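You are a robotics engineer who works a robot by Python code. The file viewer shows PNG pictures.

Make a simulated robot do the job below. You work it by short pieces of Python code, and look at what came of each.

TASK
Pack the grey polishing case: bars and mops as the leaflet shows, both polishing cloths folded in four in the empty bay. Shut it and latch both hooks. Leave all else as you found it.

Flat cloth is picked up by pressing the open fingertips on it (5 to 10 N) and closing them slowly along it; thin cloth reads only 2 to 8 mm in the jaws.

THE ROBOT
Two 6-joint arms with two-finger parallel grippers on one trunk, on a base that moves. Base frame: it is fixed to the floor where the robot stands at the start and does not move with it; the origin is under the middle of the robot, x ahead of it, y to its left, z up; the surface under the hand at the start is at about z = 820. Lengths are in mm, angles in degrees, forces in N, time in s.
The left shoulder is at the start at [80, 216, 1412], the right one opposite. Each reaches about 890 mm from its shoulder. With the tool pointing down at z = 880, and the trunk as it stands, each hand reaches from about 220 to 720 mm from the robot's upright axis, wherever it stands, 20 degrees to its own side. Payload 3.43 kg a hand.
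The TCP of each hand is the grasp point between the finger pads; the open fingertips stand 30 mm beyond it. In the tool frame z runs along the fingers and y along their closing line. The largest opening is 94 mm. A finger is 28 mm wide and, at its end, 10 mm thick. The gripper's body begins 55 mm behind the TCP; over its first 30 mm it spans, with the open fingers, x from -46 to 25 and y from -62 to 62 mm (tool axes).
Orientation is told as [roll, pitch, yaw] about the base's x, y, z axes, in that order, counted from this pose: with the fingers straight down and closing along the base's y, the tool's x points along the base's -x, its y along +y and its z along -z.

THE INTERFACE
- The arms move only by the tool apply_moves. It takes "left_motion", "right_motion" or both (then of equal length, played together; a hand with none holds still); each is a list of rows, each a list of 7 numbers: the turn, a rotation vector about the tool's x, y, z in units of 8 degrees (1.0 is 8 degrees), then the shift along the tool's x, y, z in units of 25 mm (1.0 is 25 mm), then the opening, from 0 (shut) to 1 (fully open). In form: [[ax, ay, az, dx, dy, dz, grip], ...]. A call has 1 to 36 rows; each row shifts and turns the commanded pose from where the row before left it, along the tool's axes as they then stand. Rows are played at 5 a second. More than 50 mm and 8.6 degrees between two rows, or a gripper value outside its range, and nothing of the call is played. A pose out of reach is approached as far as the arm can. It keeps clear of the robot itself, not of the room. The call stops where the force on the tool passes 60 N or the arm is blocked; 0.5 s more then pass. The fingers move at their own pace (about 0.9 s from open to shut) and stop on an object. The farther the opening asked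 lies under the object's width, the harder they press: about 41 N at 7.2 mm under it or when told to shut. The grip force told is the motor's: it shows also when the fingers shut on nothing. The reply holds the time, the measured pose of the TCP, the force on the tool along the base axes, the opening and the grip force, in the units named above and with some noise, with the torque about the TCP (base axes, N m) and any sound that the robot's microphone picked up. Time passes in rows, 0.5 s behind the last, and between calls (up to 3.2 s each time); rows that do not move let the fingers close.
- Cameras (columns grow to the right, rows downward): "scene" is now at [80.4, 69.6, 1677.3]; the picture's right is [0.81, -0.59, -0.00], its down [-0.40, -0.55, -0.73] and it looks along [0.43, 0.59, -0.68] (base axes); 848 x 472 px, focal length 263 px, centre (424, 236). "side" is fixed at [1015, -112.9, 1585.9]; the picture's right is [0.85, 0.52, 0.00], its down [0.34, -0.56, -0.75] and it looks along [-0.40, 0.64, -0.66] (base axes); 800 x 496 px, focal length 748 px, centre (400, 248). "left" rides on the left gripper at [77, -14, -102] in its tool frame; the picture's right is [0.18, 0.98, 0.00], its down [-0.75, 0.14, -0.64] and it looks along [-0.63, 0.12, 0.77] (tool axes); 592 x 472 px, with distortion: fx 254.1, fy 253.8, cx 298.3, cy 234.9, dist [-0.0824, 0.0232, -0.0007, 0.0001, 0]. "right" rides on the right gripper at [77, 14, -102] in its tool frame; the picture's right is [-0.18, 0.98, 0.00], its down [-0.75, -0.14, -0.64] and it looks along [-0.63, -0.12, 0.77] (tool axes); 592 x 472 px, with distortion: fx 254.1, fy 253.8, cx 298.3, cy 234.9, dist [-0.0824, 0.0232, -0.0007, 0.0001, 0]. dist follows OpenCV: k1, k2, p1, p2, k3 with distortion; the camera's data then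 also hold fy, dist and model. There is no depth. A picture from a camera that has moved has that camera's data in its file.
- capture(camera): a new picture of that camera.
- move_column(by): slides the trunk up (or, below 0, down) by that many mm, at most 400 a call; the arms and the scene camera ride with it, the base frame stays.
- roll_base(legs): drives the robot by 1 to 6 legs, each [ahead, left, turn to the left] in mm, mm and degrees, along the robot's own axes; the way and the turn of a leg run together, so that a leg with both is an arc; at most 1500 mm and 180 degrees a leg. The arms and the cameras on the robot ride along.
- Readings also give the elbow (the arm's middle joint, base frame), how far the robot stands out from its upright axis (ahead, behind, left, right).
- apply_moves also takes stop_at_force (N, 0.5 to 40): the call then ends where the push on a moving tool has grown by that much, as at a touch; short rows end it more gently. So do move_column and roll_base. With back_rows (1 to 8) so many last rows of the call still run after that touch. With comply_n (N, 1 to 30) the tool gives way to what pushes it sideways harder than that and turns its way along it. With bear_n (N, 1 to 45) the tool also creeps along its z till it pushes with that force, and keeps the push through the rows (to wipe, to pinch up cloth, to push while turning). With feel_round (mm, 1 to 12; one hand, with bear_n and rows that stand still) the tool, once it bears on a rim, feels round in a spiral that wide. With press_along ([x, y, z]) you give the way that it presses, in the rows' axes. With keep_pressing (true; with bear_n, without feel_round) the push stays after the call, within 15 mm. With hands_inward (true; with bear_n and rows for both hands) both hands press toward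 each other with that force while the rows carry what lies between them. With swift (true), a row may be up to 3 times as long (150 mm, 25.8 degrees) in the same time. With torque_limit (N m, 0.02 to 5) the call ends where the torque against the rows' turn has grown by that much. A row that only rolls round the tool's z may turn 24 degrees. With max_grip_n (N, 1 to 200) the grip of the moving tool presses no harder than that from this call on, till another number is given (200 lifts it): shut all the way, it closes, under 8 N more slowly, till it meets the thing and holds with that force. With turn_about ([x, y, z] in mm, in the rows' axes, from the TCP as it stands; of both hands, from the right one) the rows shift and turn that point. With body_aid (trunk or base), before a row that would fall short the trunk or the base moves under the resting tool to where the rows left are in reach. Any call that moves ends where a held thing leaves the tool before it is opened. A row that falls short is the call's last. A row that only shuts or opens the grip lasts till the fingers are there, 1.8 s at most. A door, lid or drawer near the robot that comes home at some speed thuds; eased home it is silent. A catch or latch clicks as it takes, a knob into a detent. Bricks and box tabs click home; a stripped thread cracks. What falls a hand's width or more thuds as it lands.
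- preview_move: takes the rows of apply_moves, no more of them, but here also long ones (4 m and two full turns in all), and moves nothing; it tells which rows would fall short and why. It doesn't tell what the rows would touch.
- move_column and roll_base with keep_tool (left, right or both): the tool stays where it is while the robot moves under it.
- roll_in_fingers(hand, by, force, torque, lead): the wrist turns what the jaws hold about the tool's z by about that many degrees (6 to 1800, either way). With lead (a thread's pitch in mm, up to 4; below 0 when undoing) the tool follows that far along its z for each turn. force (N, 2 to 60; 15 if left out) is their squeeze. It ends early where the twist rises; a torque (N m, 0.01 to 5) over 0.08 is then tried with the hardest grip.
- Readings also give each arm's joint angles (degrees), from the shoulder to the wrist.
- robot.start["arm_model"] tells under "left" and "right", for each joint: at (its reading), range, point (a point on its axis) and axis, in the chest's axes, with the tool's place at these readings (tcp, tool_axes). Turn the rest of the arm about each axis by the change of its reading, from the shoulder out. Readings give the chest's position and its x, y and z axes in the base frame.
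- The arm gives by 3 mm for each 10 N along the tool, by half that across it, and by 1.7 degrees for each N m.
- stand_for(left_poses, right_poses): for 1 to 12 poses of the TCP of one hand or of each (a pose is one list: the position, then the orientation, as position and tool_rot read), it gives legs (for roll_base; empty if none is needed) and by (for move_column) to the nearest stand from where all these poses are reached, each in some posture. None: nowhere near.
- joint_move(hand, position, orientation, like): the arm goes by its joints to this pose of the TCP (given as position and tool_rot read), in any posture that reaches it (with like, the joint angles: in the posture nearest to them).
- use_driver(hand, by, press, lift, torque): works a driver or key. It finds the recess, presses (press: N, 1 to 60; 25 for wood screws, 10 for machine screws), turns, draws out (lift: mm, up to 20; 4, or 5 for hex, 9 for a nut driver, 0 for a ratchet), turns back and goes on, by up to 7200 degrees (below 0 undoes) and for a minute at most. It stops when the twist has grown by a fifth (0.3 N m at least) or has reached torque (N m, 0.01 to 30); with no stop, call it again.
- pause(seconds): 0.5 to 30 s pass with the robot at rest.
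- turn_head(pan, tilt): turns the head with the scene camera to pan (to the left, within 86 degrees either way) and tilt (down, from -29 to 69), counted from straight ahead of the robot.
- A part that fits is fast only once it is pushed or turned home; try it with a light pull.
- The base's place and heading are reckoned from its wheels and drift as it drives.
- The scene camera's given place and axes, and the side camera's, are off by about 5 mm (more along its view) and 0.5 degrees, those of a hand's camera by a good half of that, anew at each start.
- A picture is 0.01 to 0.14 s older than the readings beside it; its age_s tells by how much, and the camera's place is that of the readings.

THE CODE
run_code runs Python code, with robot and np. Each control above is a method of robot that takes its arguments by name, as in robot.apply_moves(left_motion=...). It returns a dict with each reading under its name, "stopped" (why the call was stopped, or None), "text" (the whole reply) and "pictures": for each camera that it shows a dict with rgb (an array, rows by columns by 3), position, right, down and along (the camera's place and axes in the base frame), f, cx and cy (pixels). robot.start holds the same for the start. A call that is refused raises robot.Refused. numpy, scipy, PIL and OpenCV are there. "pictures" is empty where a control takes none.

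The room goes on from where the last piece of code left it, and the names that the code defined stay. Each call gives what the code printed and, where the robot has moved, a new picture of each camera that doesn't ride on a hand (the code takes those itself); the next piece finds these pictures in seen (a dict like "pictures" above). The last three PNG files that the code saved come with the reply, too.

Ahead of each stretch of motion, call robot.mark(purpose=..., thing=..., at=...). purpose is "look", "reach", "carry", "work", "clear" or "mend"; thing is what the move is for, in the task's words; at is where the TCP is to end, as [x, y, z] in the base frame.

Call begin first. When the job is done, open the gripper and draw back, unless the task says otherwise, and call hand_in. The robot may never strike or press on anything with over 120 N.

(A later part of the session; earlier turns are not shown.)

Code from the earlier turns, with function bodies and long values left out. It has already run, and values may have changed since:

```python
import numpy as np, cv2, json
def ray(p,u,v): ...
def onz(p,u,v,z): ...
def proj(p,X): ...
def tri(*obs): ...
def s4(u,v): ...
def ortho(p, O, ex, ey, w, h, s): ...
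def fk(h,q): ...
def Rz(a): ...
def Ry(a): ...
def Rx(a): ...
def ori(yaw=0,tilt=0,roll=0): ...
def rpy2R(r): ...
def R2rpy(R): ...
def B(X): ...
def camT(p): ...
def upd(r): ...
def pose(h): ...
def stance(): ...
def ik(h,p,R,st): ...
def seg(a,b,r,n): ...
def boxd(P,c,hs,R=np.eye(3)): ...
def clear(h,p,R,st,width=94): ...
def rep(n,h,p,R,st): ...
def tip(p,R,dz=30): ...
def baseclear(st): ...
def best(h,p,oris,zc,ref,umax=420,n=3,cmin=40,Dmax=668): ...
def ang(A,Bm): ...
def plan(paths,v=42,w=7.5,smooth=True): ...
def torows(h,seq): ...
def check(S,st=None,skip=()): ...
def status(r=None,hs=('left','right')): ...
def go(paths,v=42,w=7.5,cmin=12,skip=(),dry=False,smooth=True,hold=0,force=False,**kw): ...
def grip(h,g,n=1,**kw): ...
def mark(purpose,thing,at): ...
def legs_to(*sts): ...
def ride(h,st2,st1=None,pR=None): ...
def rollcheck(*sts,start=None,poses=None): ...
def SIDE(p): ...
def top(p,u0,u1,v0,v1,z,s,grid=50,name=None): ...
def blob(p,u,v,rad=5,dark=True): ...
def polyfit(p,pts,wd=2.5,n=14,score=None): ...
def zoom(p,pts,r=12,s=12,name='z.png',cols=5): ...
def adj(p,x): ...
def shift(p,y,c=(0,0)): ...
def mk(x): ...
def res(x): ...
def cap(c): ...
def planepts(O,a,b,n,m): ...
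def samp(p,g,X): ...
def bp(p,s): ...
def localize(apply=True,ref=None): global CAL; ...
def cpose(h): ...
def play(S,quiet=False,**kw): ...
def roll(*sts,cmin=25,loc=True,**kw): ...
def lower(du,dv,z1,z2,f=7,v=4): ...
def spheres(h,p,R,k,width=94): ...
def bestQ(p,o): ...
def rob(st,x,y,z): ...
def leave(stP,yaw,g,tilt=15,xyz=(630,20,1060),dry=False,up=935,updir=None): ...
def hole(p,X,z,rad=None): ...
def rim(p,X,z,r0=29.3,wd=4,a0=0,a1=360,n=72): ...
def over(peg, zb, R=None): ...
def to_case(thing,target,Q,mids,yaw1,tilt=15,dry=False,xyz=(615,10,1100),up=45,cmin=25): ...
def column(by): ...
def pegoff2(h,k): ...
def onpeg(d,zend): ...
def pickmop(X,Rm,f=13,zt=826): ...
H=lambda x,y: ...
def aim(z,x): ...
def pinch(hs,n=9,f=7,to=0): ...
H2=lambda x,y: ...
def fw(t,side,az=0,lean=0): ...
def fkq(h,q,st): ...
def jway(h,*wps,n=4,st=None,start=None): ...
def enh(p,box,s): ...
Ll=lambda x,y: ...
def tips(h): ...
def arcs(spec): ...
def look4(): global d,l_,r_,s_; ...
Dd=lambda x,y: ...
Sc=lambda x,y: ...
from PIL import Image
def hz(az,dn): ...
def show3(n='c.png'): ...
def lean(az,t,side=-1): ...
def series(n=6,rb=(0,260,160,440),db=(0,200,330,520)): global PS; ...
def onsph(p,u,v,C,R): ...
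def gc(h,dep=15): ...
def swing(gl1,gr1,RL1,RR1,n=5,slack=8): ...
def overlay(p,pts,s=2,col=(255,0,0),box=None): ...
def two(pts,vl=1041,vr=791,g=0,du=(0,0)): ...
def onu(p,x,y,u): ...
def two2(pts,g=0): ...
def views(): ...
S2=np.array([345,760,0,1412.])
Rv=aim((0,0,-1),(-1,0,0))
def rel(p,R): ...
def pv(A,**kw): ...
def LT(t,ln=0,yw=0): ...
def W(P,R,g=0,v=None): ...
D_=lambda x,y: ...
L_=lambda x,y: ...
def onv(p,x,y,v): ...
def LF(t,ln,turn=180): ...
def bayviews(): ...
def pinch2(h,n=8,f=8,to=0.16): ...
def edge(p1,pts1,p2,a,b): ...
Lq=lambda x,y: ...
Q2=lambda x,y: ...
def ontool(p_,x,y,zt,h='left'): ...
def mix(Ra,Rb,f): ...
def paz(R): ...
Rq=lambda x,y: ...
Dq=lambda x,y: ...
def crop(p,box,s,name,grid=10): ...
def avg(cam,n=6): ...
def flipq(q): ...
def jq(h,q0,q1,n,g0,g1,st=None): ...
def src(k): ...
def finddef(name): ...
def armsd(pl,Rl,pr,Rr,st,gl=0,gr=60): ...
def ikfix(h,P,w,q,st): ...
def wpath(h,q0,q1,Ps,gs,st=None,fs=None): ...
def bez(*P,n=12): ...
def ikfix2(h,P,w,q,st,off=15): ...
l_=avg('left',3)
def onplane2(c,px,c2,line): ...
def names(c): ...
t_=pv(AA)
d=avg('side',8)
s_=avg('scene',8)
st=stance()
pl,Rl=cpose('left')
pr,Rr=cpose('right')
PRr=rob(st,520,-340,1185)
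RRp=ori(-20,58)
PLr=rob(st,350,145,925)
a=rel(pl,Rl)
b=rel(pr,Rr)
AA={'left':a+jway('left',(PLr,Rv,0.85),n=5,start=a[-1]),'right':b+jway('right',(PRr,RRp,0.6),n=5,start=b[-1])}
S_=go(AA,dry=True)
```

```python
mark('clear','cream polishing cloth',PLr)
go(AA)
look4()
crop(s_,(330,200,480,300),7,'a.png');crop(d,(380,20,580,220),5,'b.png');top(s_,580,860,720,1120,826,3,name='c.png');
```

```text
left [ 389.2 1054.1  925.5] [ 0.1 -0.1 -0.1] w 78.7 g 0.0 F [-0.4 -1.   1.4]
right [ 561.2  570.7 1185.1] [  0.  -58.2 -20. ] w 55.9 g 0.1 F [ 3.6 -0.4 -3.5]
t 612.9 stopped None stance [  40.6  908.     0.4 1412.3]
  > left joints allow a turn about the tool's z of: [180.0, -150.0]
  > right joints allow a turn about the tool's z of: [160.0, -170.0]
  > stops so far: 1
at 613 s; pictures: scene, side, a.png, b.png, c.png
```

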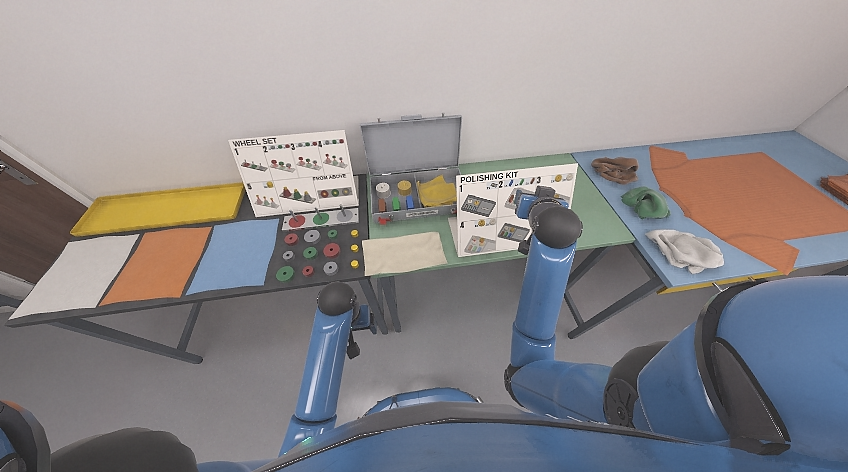

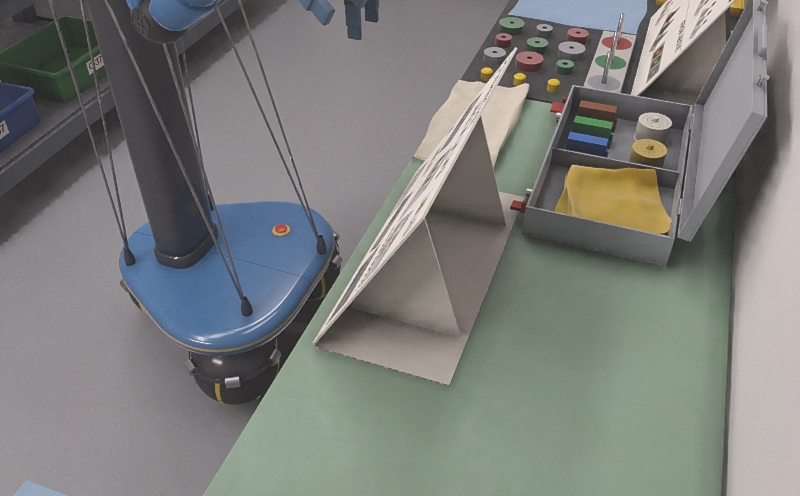

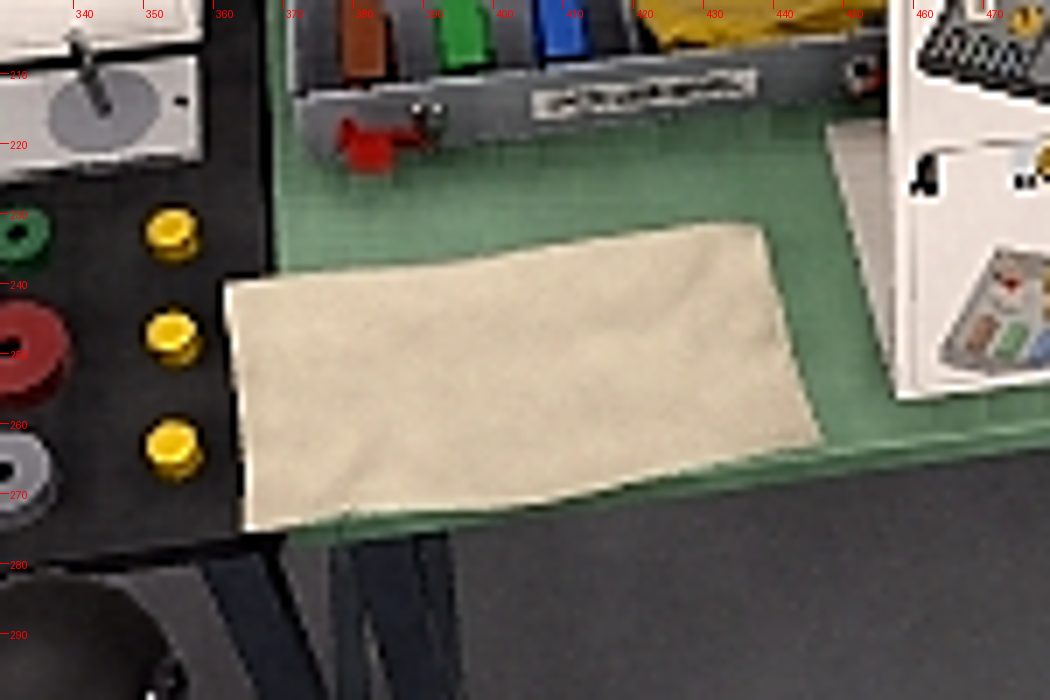

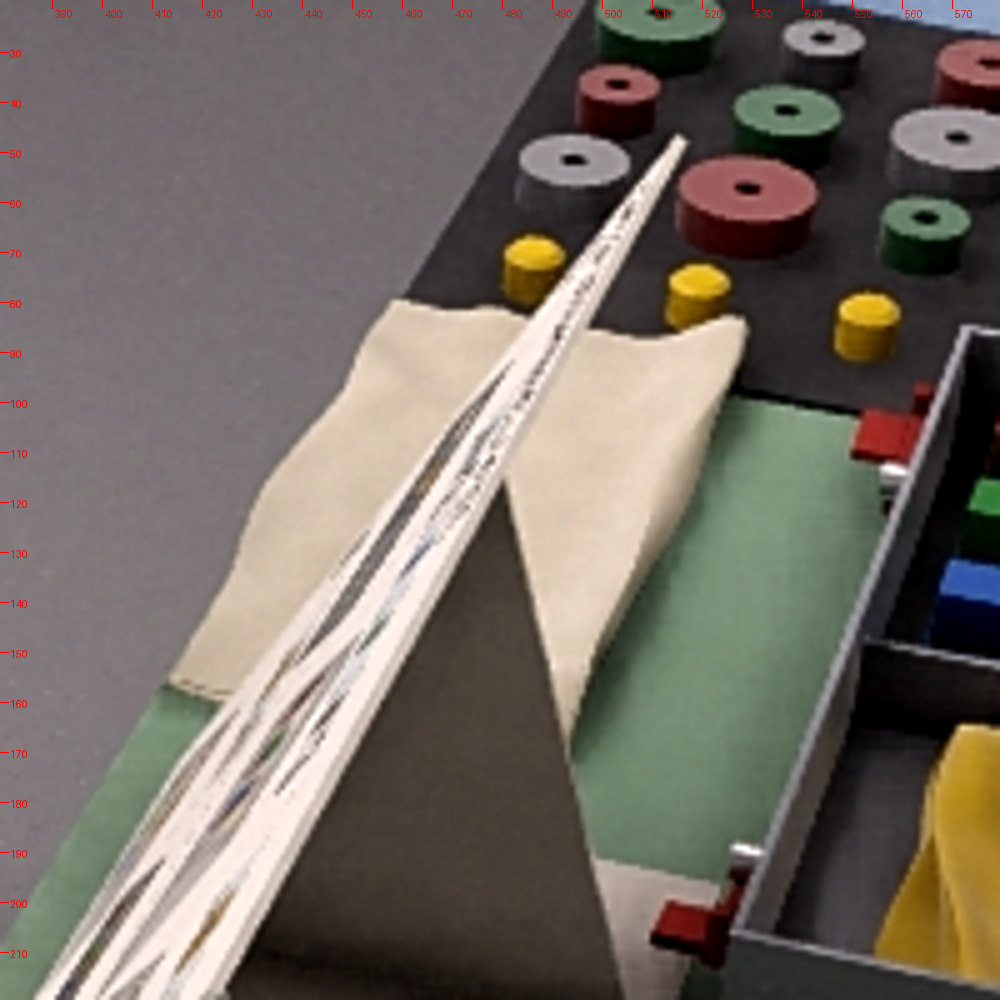

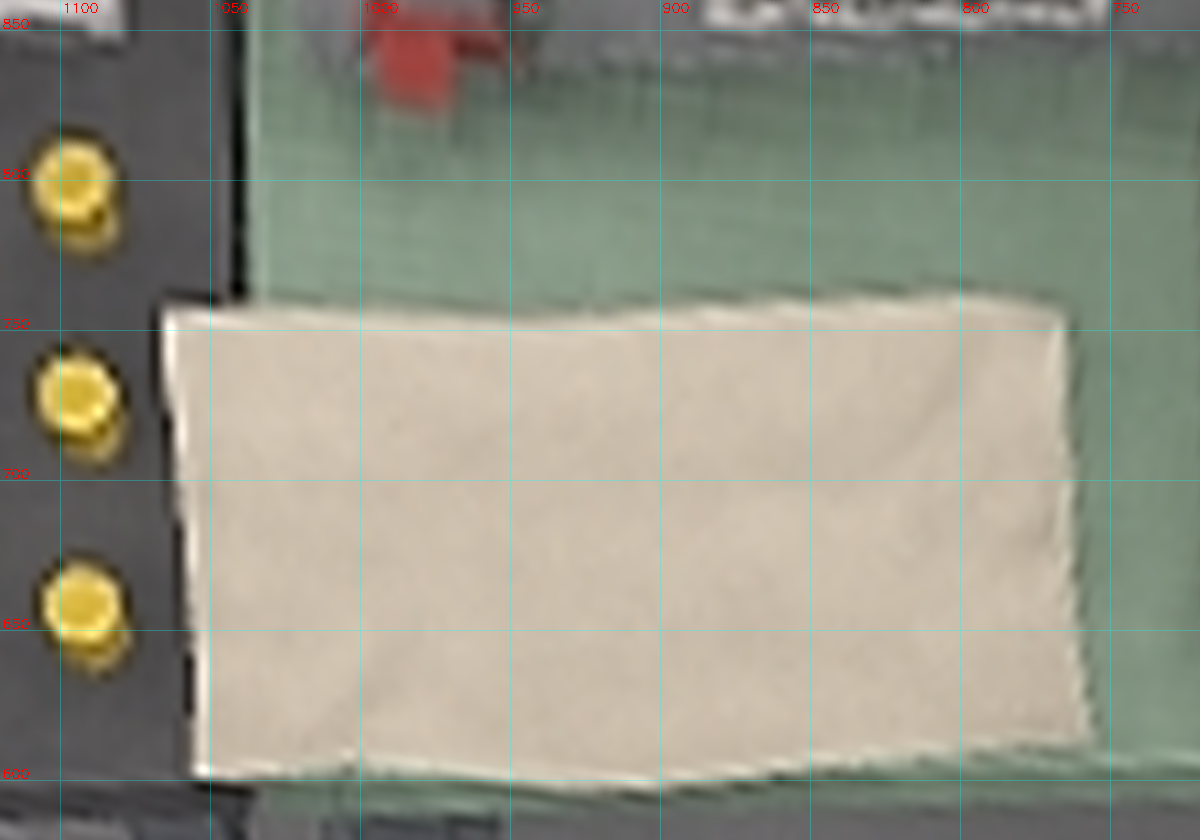

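```python
mark('reach','cream polishing cloth, middle of the half-folded strip',np.array([686,910,925.]))
roll(np.array([340,762,0,1412.]))
look4()
Image.fromarray(l_['rgb']).resize((1184,944),Image.LANCZOS).save('a.png')
top(l_,580,860,720,1120,826,3,name='c.png');top(s_,580,860,720,1120,826,3,name='b.png');
```

```text
rollcheck {'base': 42, 'left': (131, 'leaflet'), 'right': (71, 'leaflet')}
drift [-4.96, 4.49, -0.41] corr 0.80
left [692.6 894.2 925.9] [-0.  -0.2 -1.1] w 78.7 g 0.1 F [-0.9 -1.6  1.5]
right [ 855.9  408.  1185.2] [  0.1 -58.2 -21.1] w 55.9 g 0.0 F [ 4.  -2.7 -3.1]
t 616.1 stopped None stance [ 340.8  755.    -0.7 1412.3]
  > stops so far: 1
at 616 s; pictures: scene, side, a.png, c.png, b.png
```

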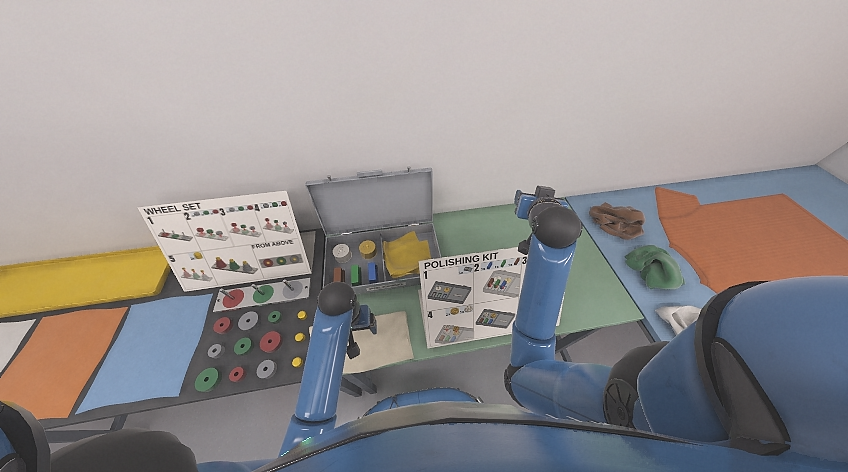

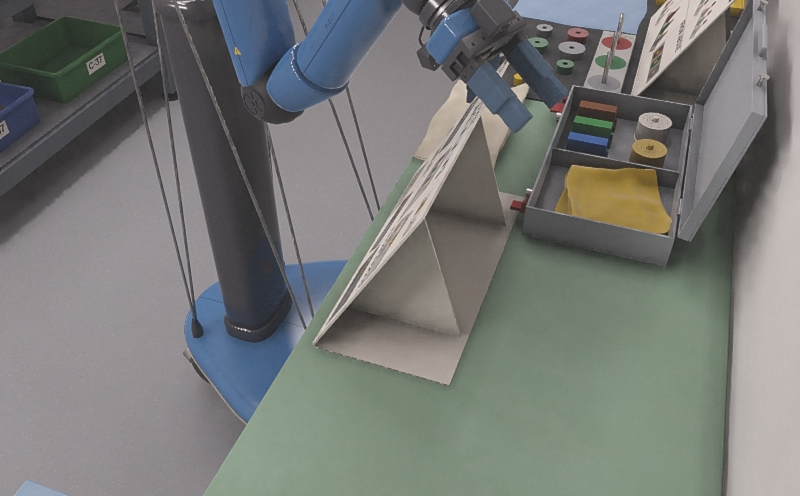

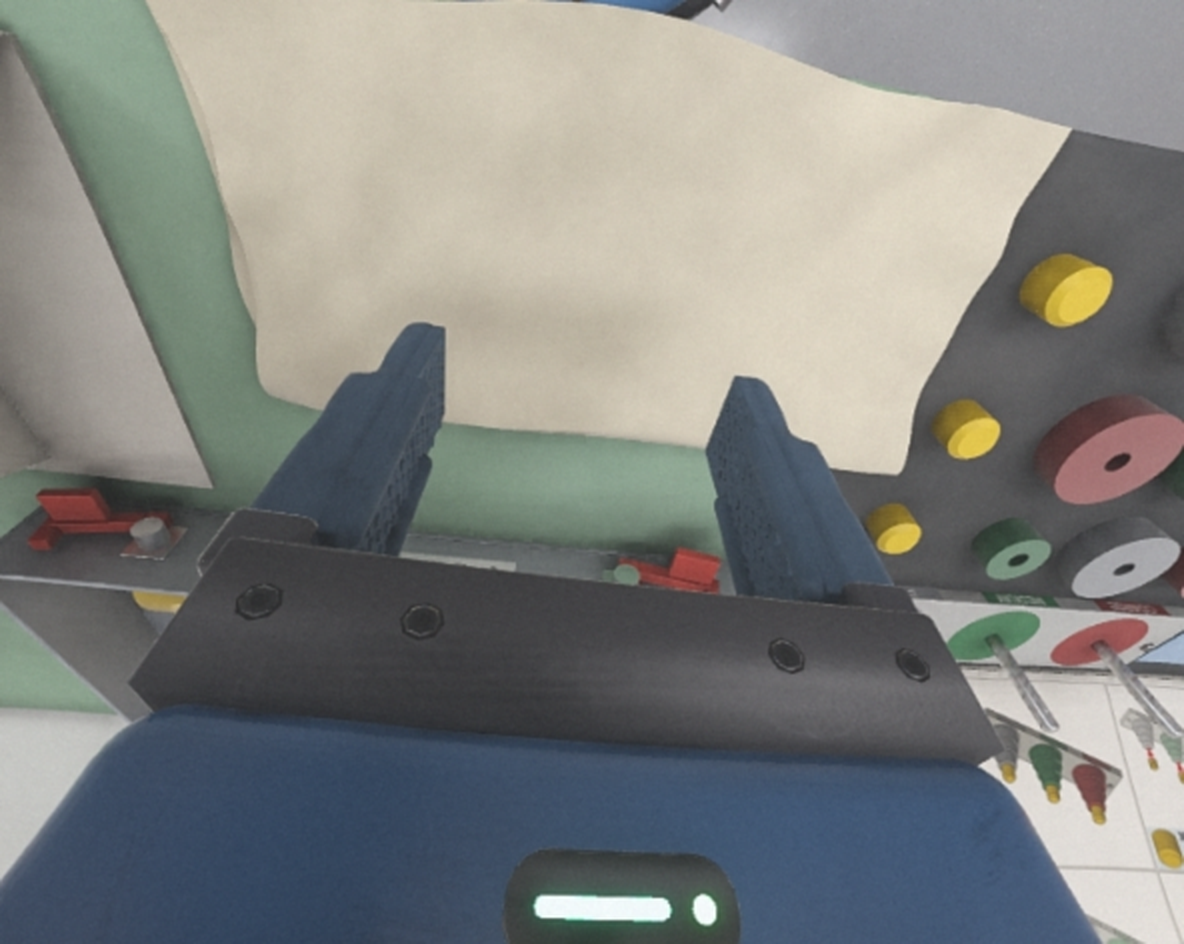

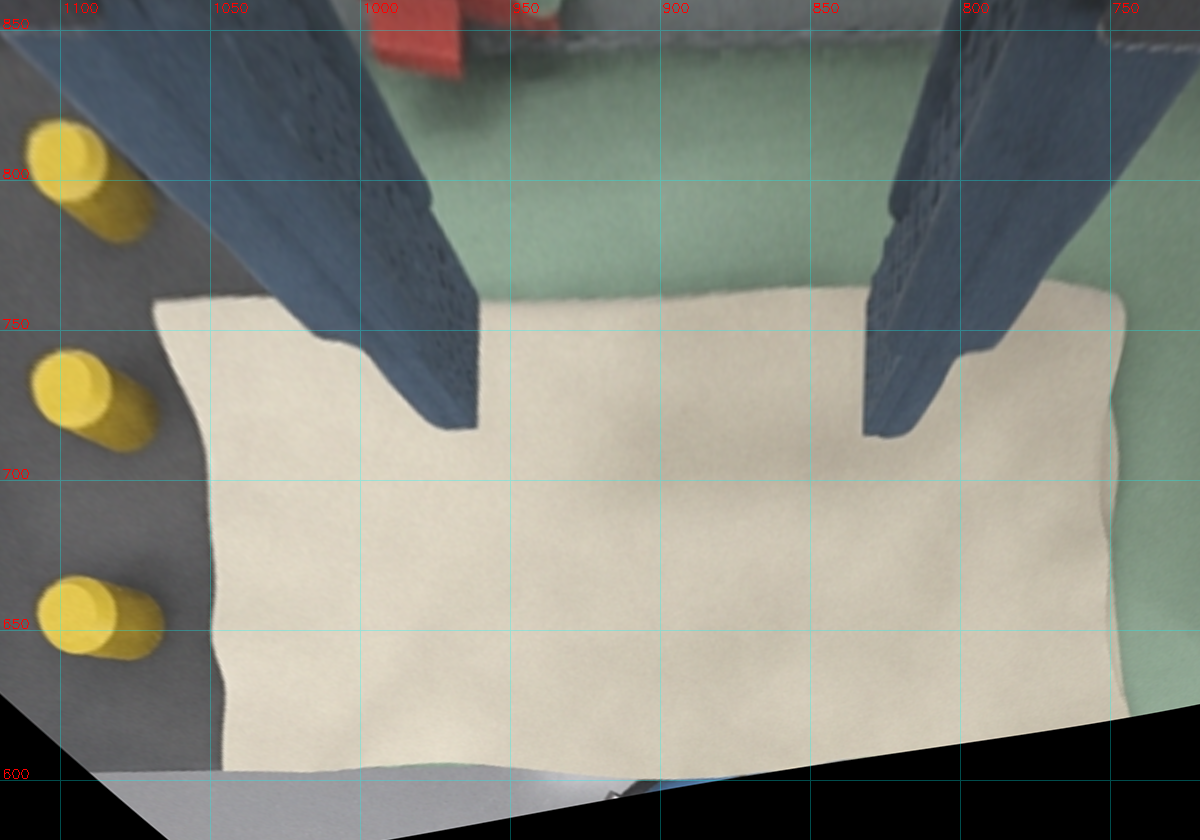

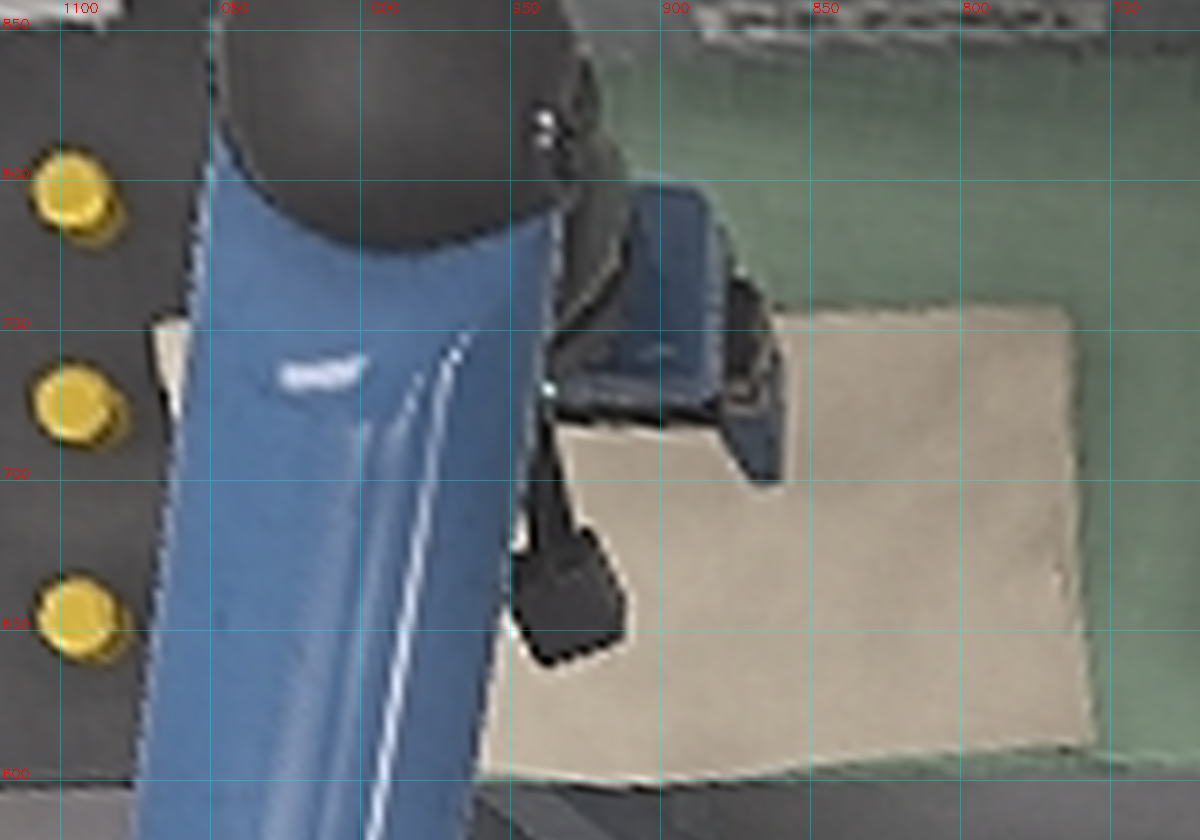

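```python
Pp=np.array([684,900,858.]);Rq_=Rz(2)@Rv
mark('reach','cream polishing cloth, middle of the half-folded strip',Pp)
go({'left':[(Pp+[0,0,22],Rq_,0.85,22),(Pp,Rq_,0.85,10)]})
mark('work','cream polishing cloth, second fold',Pp)
r=pinch(['left'],n=14,f=8)
look4()
Image.fromarray(l_['rgb']).resize((1184,944),Image.LANCZOS).save('a.png')
crop(s_,(290,280,440,400),7,'b.png');crop(d,(400,20,580,200),5,'c.png');
```

```text
left [684.8 899.6 857.3] [0.1 0.1 1.9] w 78.7 g 0.1 F [-0.1  0.4  1.9]
t 617.8 stopped None stance [ 342.5  754.1   -0.7 1412.3]
  > left joints allow a turn about the tool's z of: [190.0, -150.0]
  > stops so far: 1
left [685.5 899.4 852.7] [-0.1  0.2  2. ] w 8.5 g 17.9 F [-1.  -0.3  6.4]
t 629.1 stopped None stance [ 342.   753.9   -0.7 1412.3]
  > left joints allow a turn about the tool's z of: [190.0, -150.0]
  > stops so far: 1
at 629 s; pictures: scene, side, a.png, b.png, c.png
```

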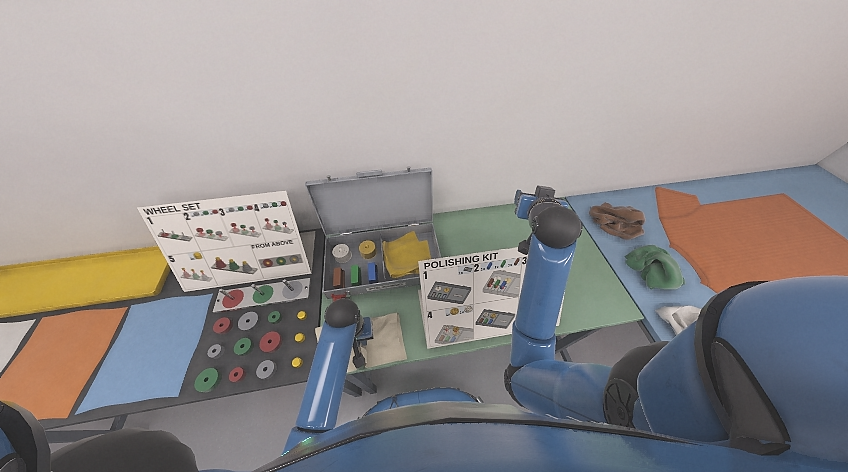

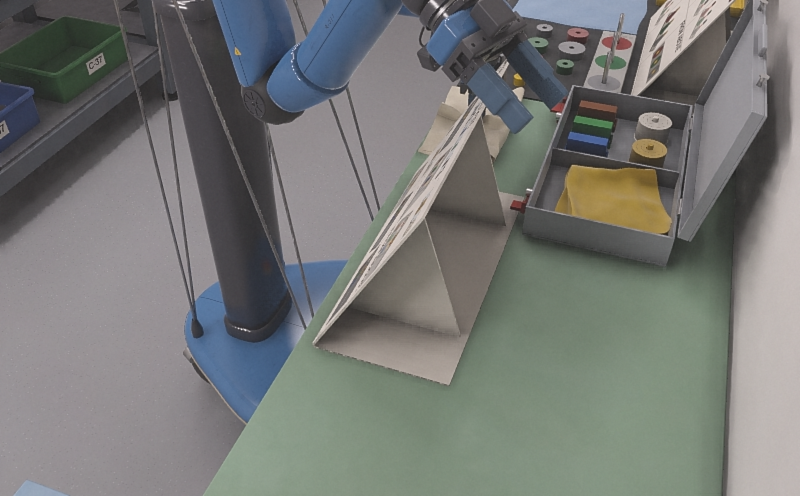

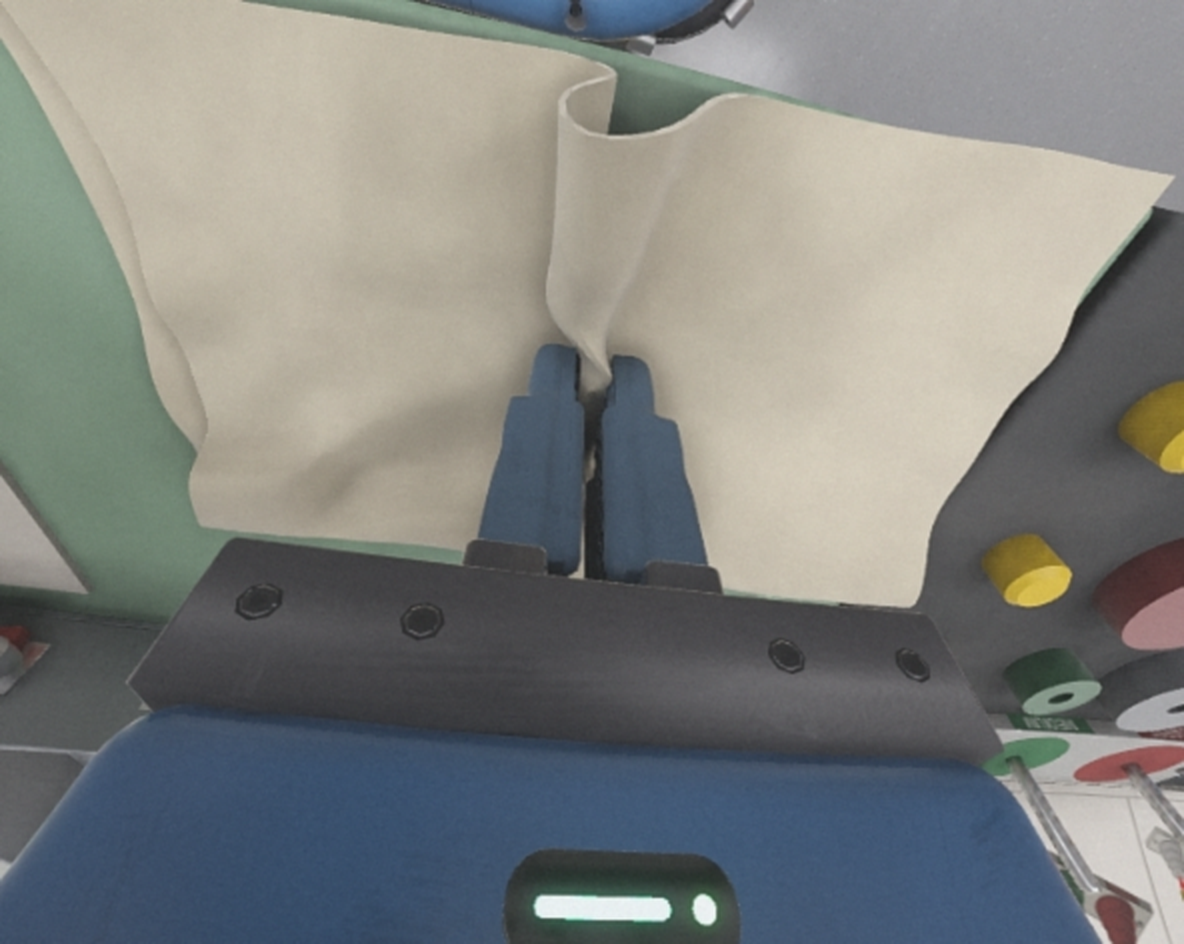

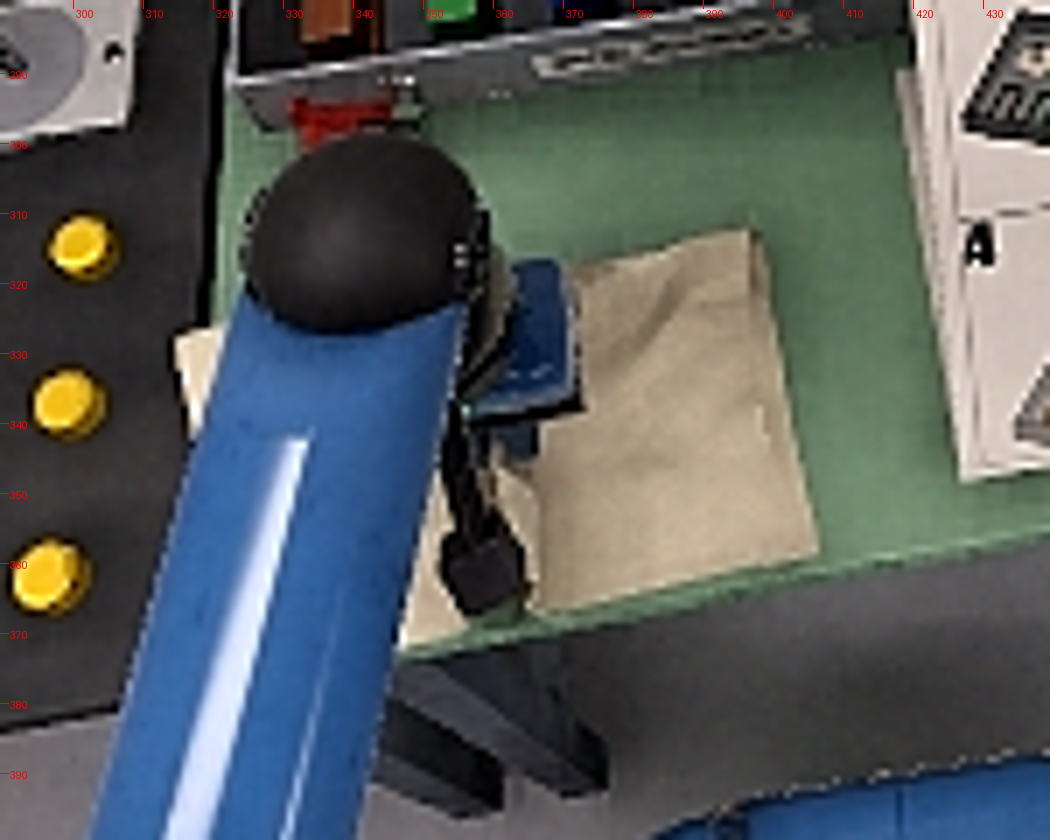

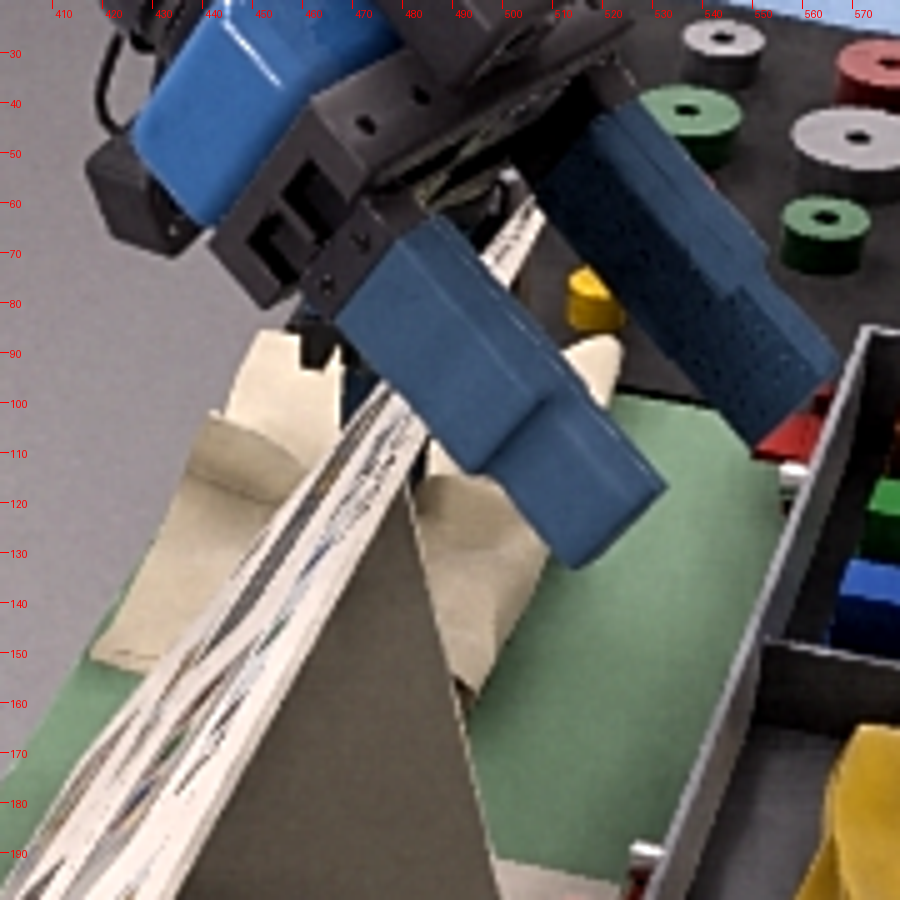

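```python
top(l_,580,860,720,1120,826,3,name='b.png')
Rq_=Rz(2)@Rv
go({'left':[W((685,899.5,830),Rq_,0,3),W((685,899.5,850),Rq_,0,7),W((686,899.5,915),Rz(2)@LT(4),0,11),W((690,899,965),Rz(1)@LT(11),0,11)]},hold=2)
look4()
Image.fromarray(l_['rgb']).resize((1184,944),Image.LANCZOS).save('a.png')
crop(s_,(290,260,440,400),7,'c.png');crop(d,(400,0,580,180),5,'b.png');
```

```text
left [683.6 898.7 992. ] [  0.1 -11.1   1. ] w 7.9 g 15.6 F [-0.6 -1.   0.7]
t 633.3 stopped None stance [ 342.5  754.2   -0.7 1412.3]
  > left joints allow a turn about the tool's z of: [190.0, -150.0]
  > stops so far: 1
at 634 s; pictures: scene, side, a.png, c.png, b.png
```

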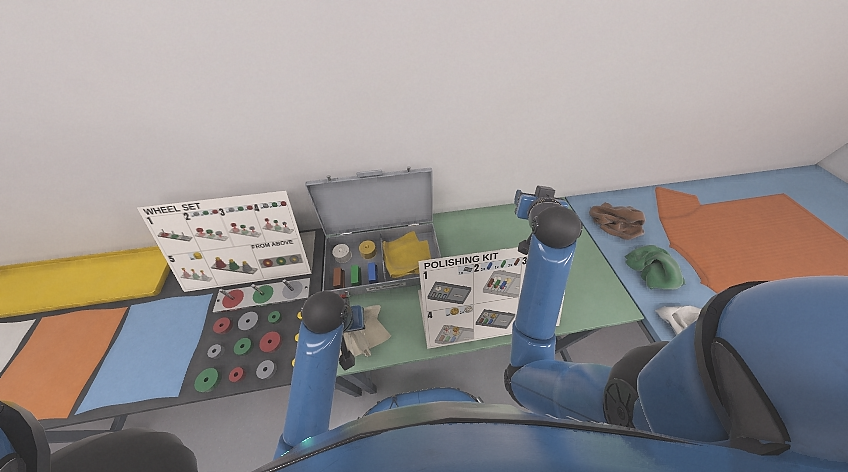

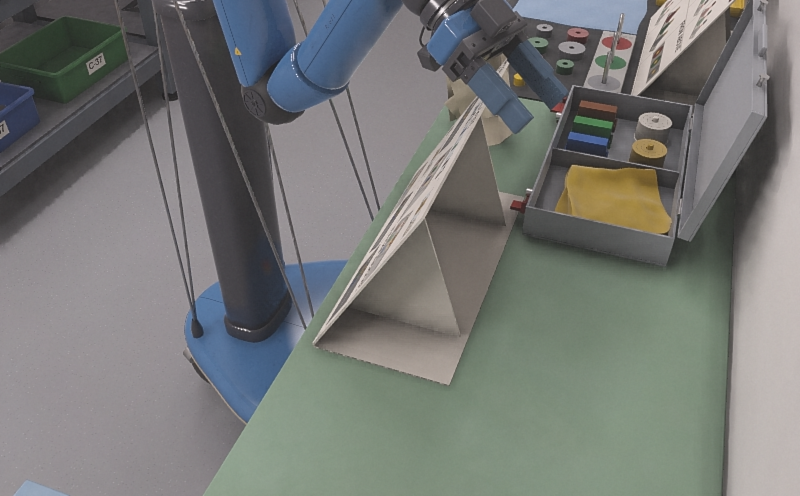

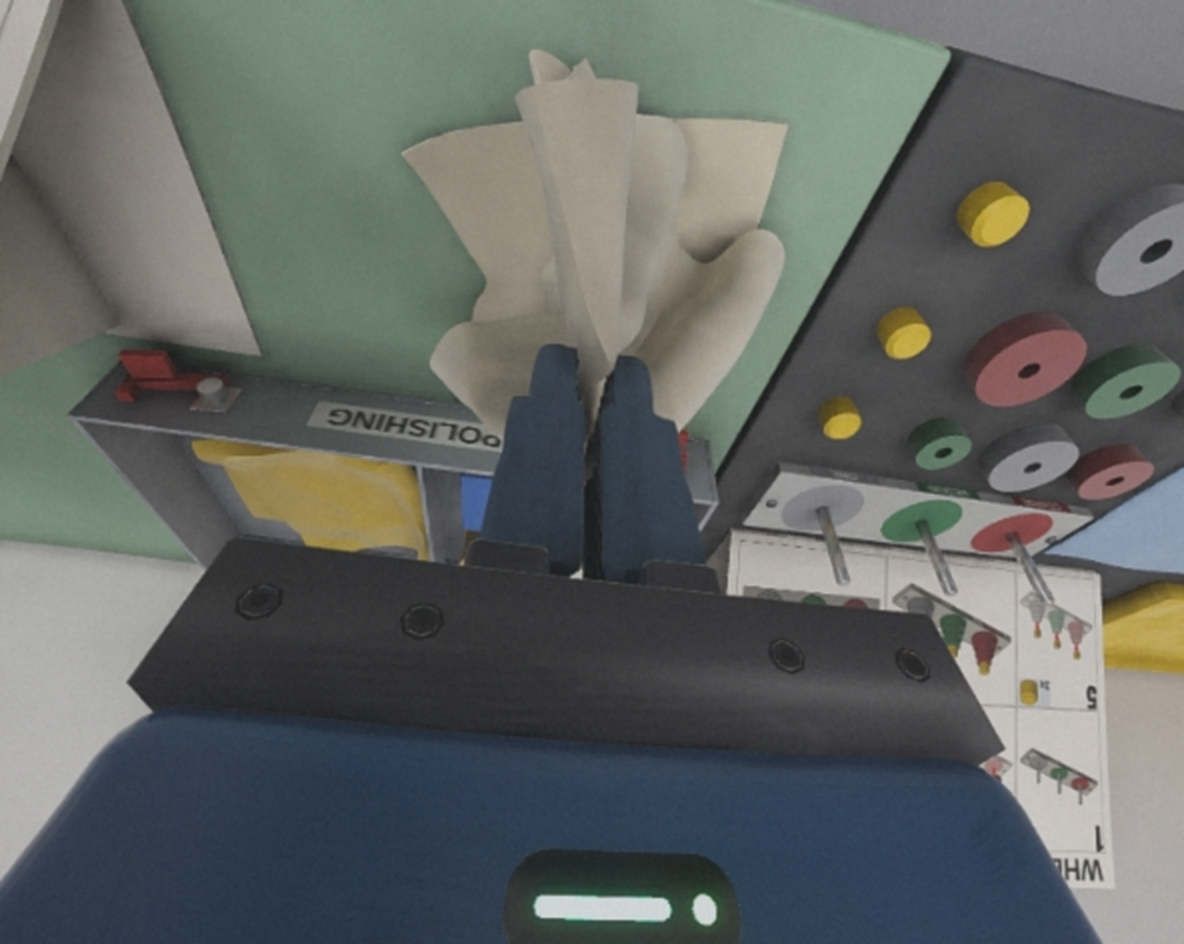

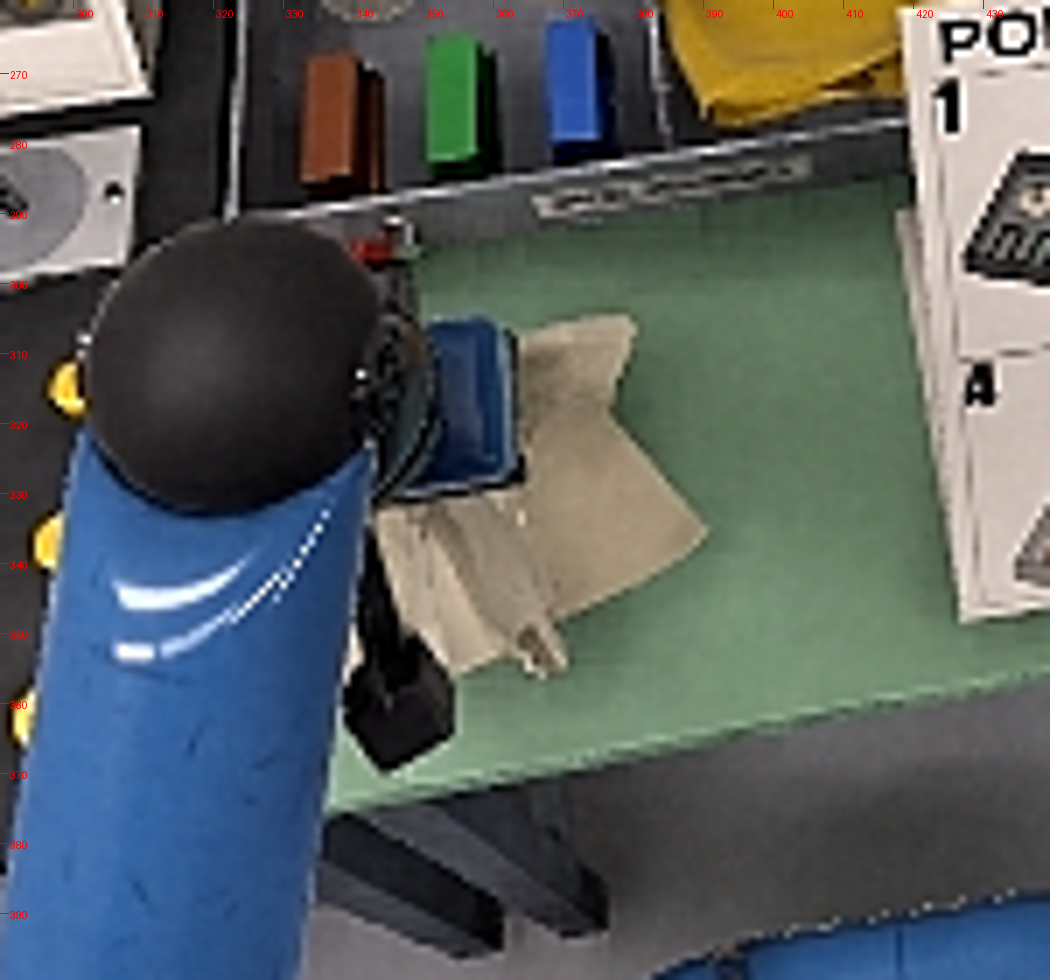

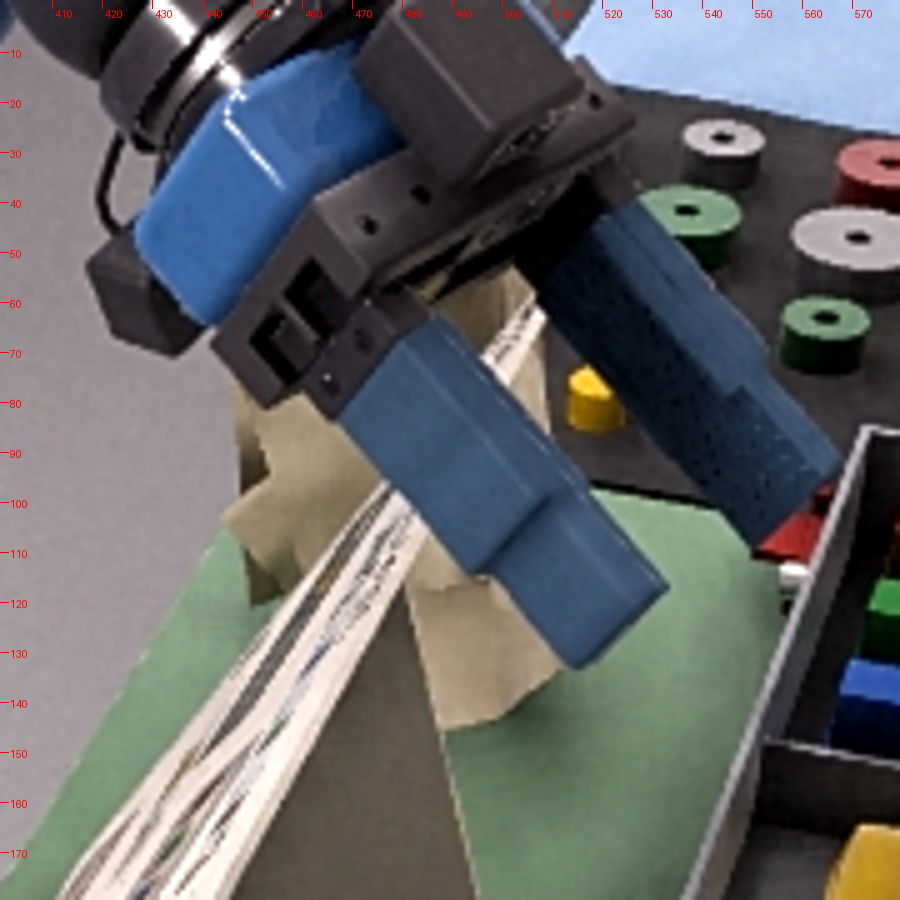

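```python
l_=avg('left',3);s_=avg('scene',4);d=avg('side',4)
crop(l_,(190,10,410,230),5,'a.png');crop(s_,(325,290,405,370),13,'b.png')
print(tips('left'))
for nm,a,b in [('R near corner',(202,77),(390.5,335.5)),('R far',(216,182),(380,305)),('R notch',(242,143),(376.5,318)),('ridge end R',(259,49),(361,338)),('ridge end L',(318,43),(352,345)),('tipA',(268,26),(370.5,354)),('tipB',(293,31),(366,356))]:
    print(nm,tri((l_,*a),(s_,*b)))
```

```text
[690. 899. 965.]
R near corner (array([677.2, 813.7, 856.8]), [0.3719072576213645, 0.37190725762135834])
R far (array([760. , 832.6, 889.7]), [4.002079964001689, 4.002079964001607])
R notch (array([733.9, 850. , 856.4]), [3.3075466364580732, 3.3075466364578627])
ridge end R (array([ 624.6,  872.8, 1004.1]), [15.500909263516915, 15.500909263517103])
ridge end L (array([ 595.3,  878.2, 1089.3]), [9.642611547711498, 9.642611547711189])
tipA (array([623.7, 866.7, 905. ]), [0.27674303321241406, 0.27674303321248206])
tipB (array([624.4, 880.6, 893.6]), [0.9024473839816191, 0.902447383981519])
at 634 s; pictures: a.png, b.png
```

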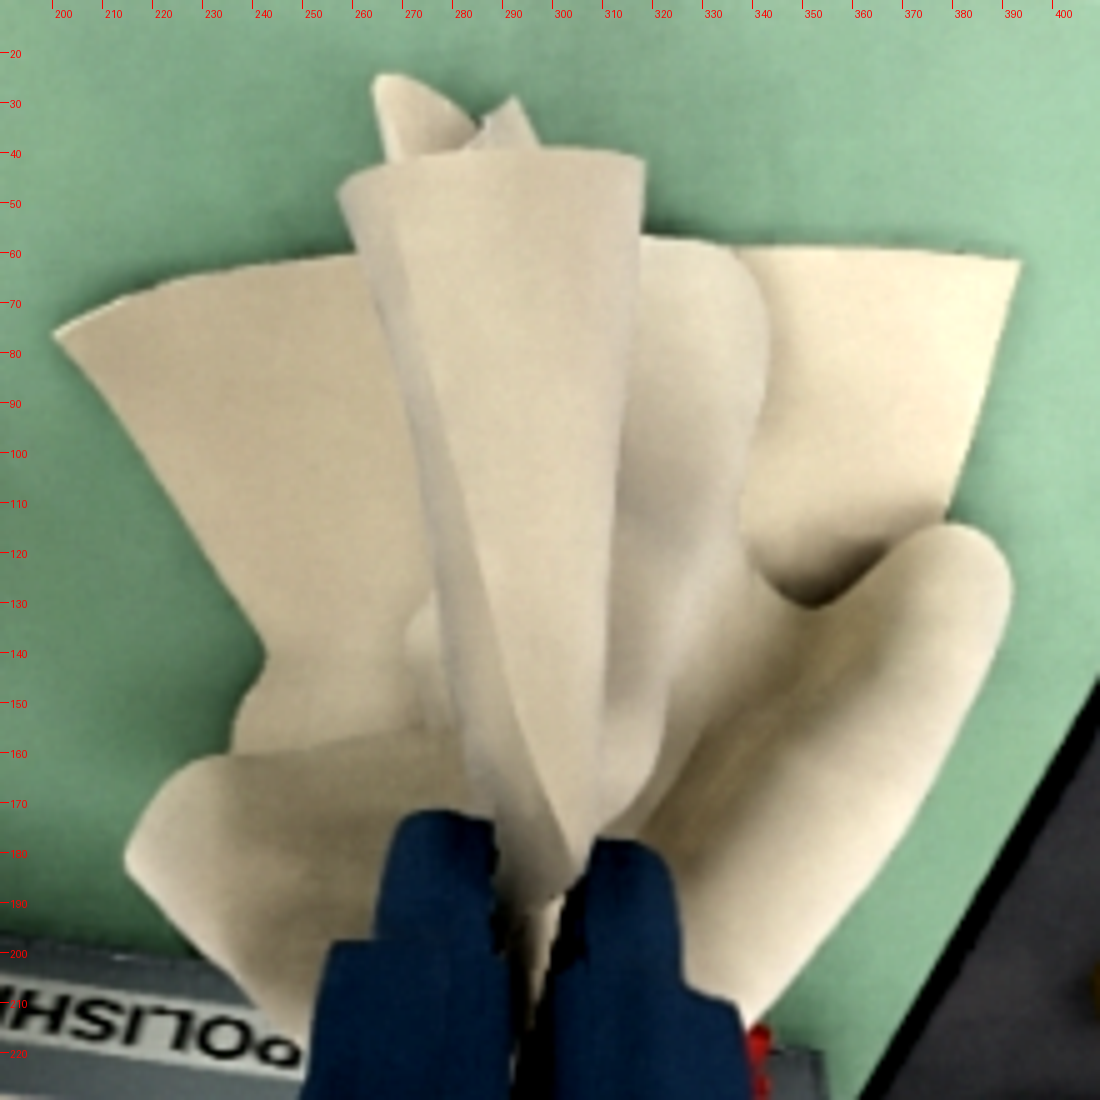

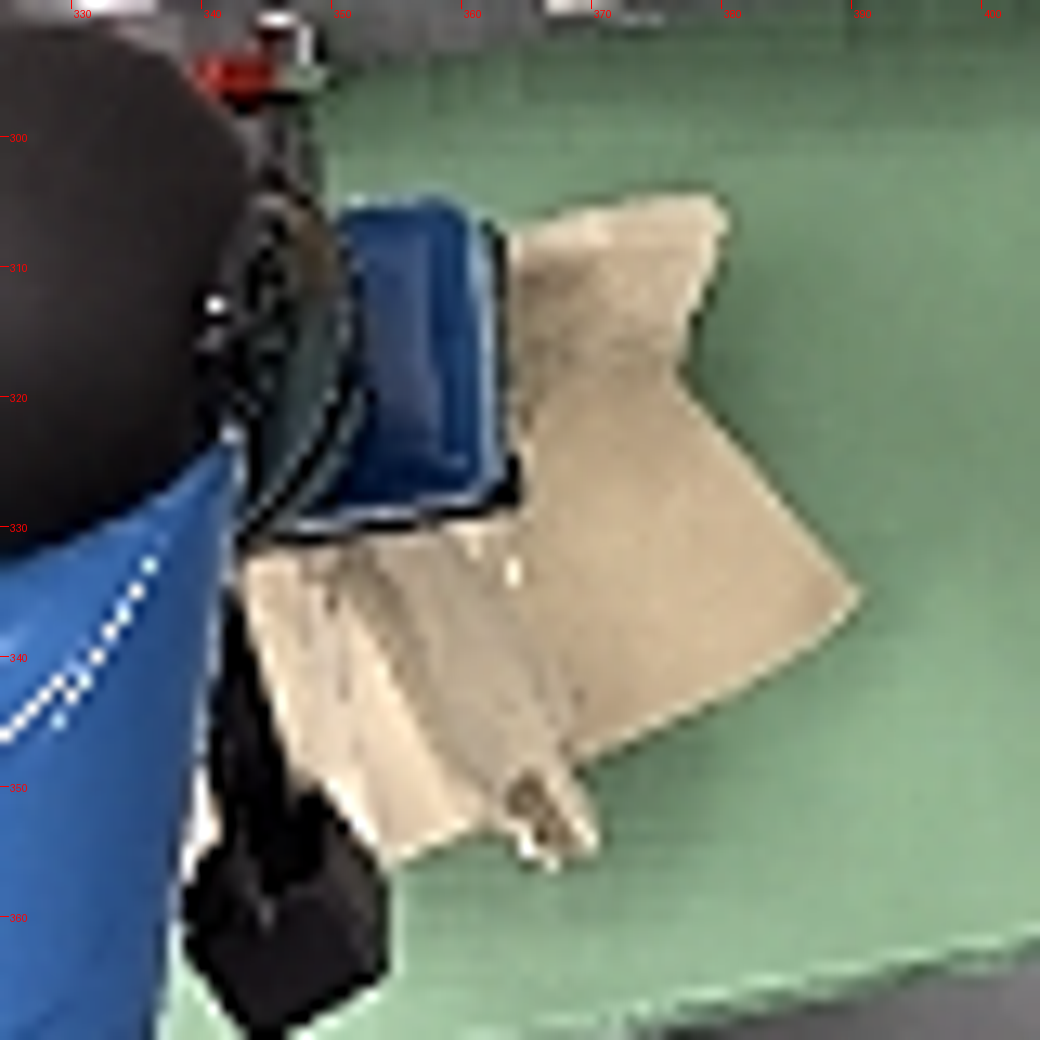

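```python
AA={'left':[W((720,893,1012),LT(21),0,13),W((790,875,1038),LT(23,4),0,16),W((890,800,1038),LT(17,12),0,16),W((945,680,1036),LT(9,20),0,16),W((952,590,1030),LT(5,25),0,14),W((952,548,1005),LT(4,26),0,10)]}
go(AA,dry=True);print(pv(AA))
st=stance()
for w_ in AA['left']+[W((952,540,965),LT(3,28)),W((952,585,945),LT(3,30))]:
    k=ik('left',w_[0],w_[1],st);print(k['q'].round(),round(k['D']),round(armsd(w_[0],w_[1],*cpose('right'),st)[0]),clear('left',w_[0],w_[1],st,0)['c'])
print(onsph(l_,385,120,tips('left'),125),onsph(l_,393,62,tips('left'),140))
```

```text
check {'left': {'rows': 38, 'clear': (53, 'leaflet', 37), 'D': 633, 'bad': []}}
Traceback (most recent call last):
  File "code223", line 2, in <module>
    go(AA,dry=True);print(pv(AA))
                          ~~^^^^
  File "code128", line 2, in pv
    S=plan(A,**kw);r=robot.preview_move(**{h+'_motion':torows(h,S[h]) for h in S});return r['text']
                     ~~~~~~~~~~~~~~~~~~^^^^^^^^^^^^^^^^^^^^^^^^^^^^^^^^^^^^^^^^^^^
Refused: the rows must be a list of 1 to 36 entries
at 634 s; pictures: none, as the robot has not moved
```

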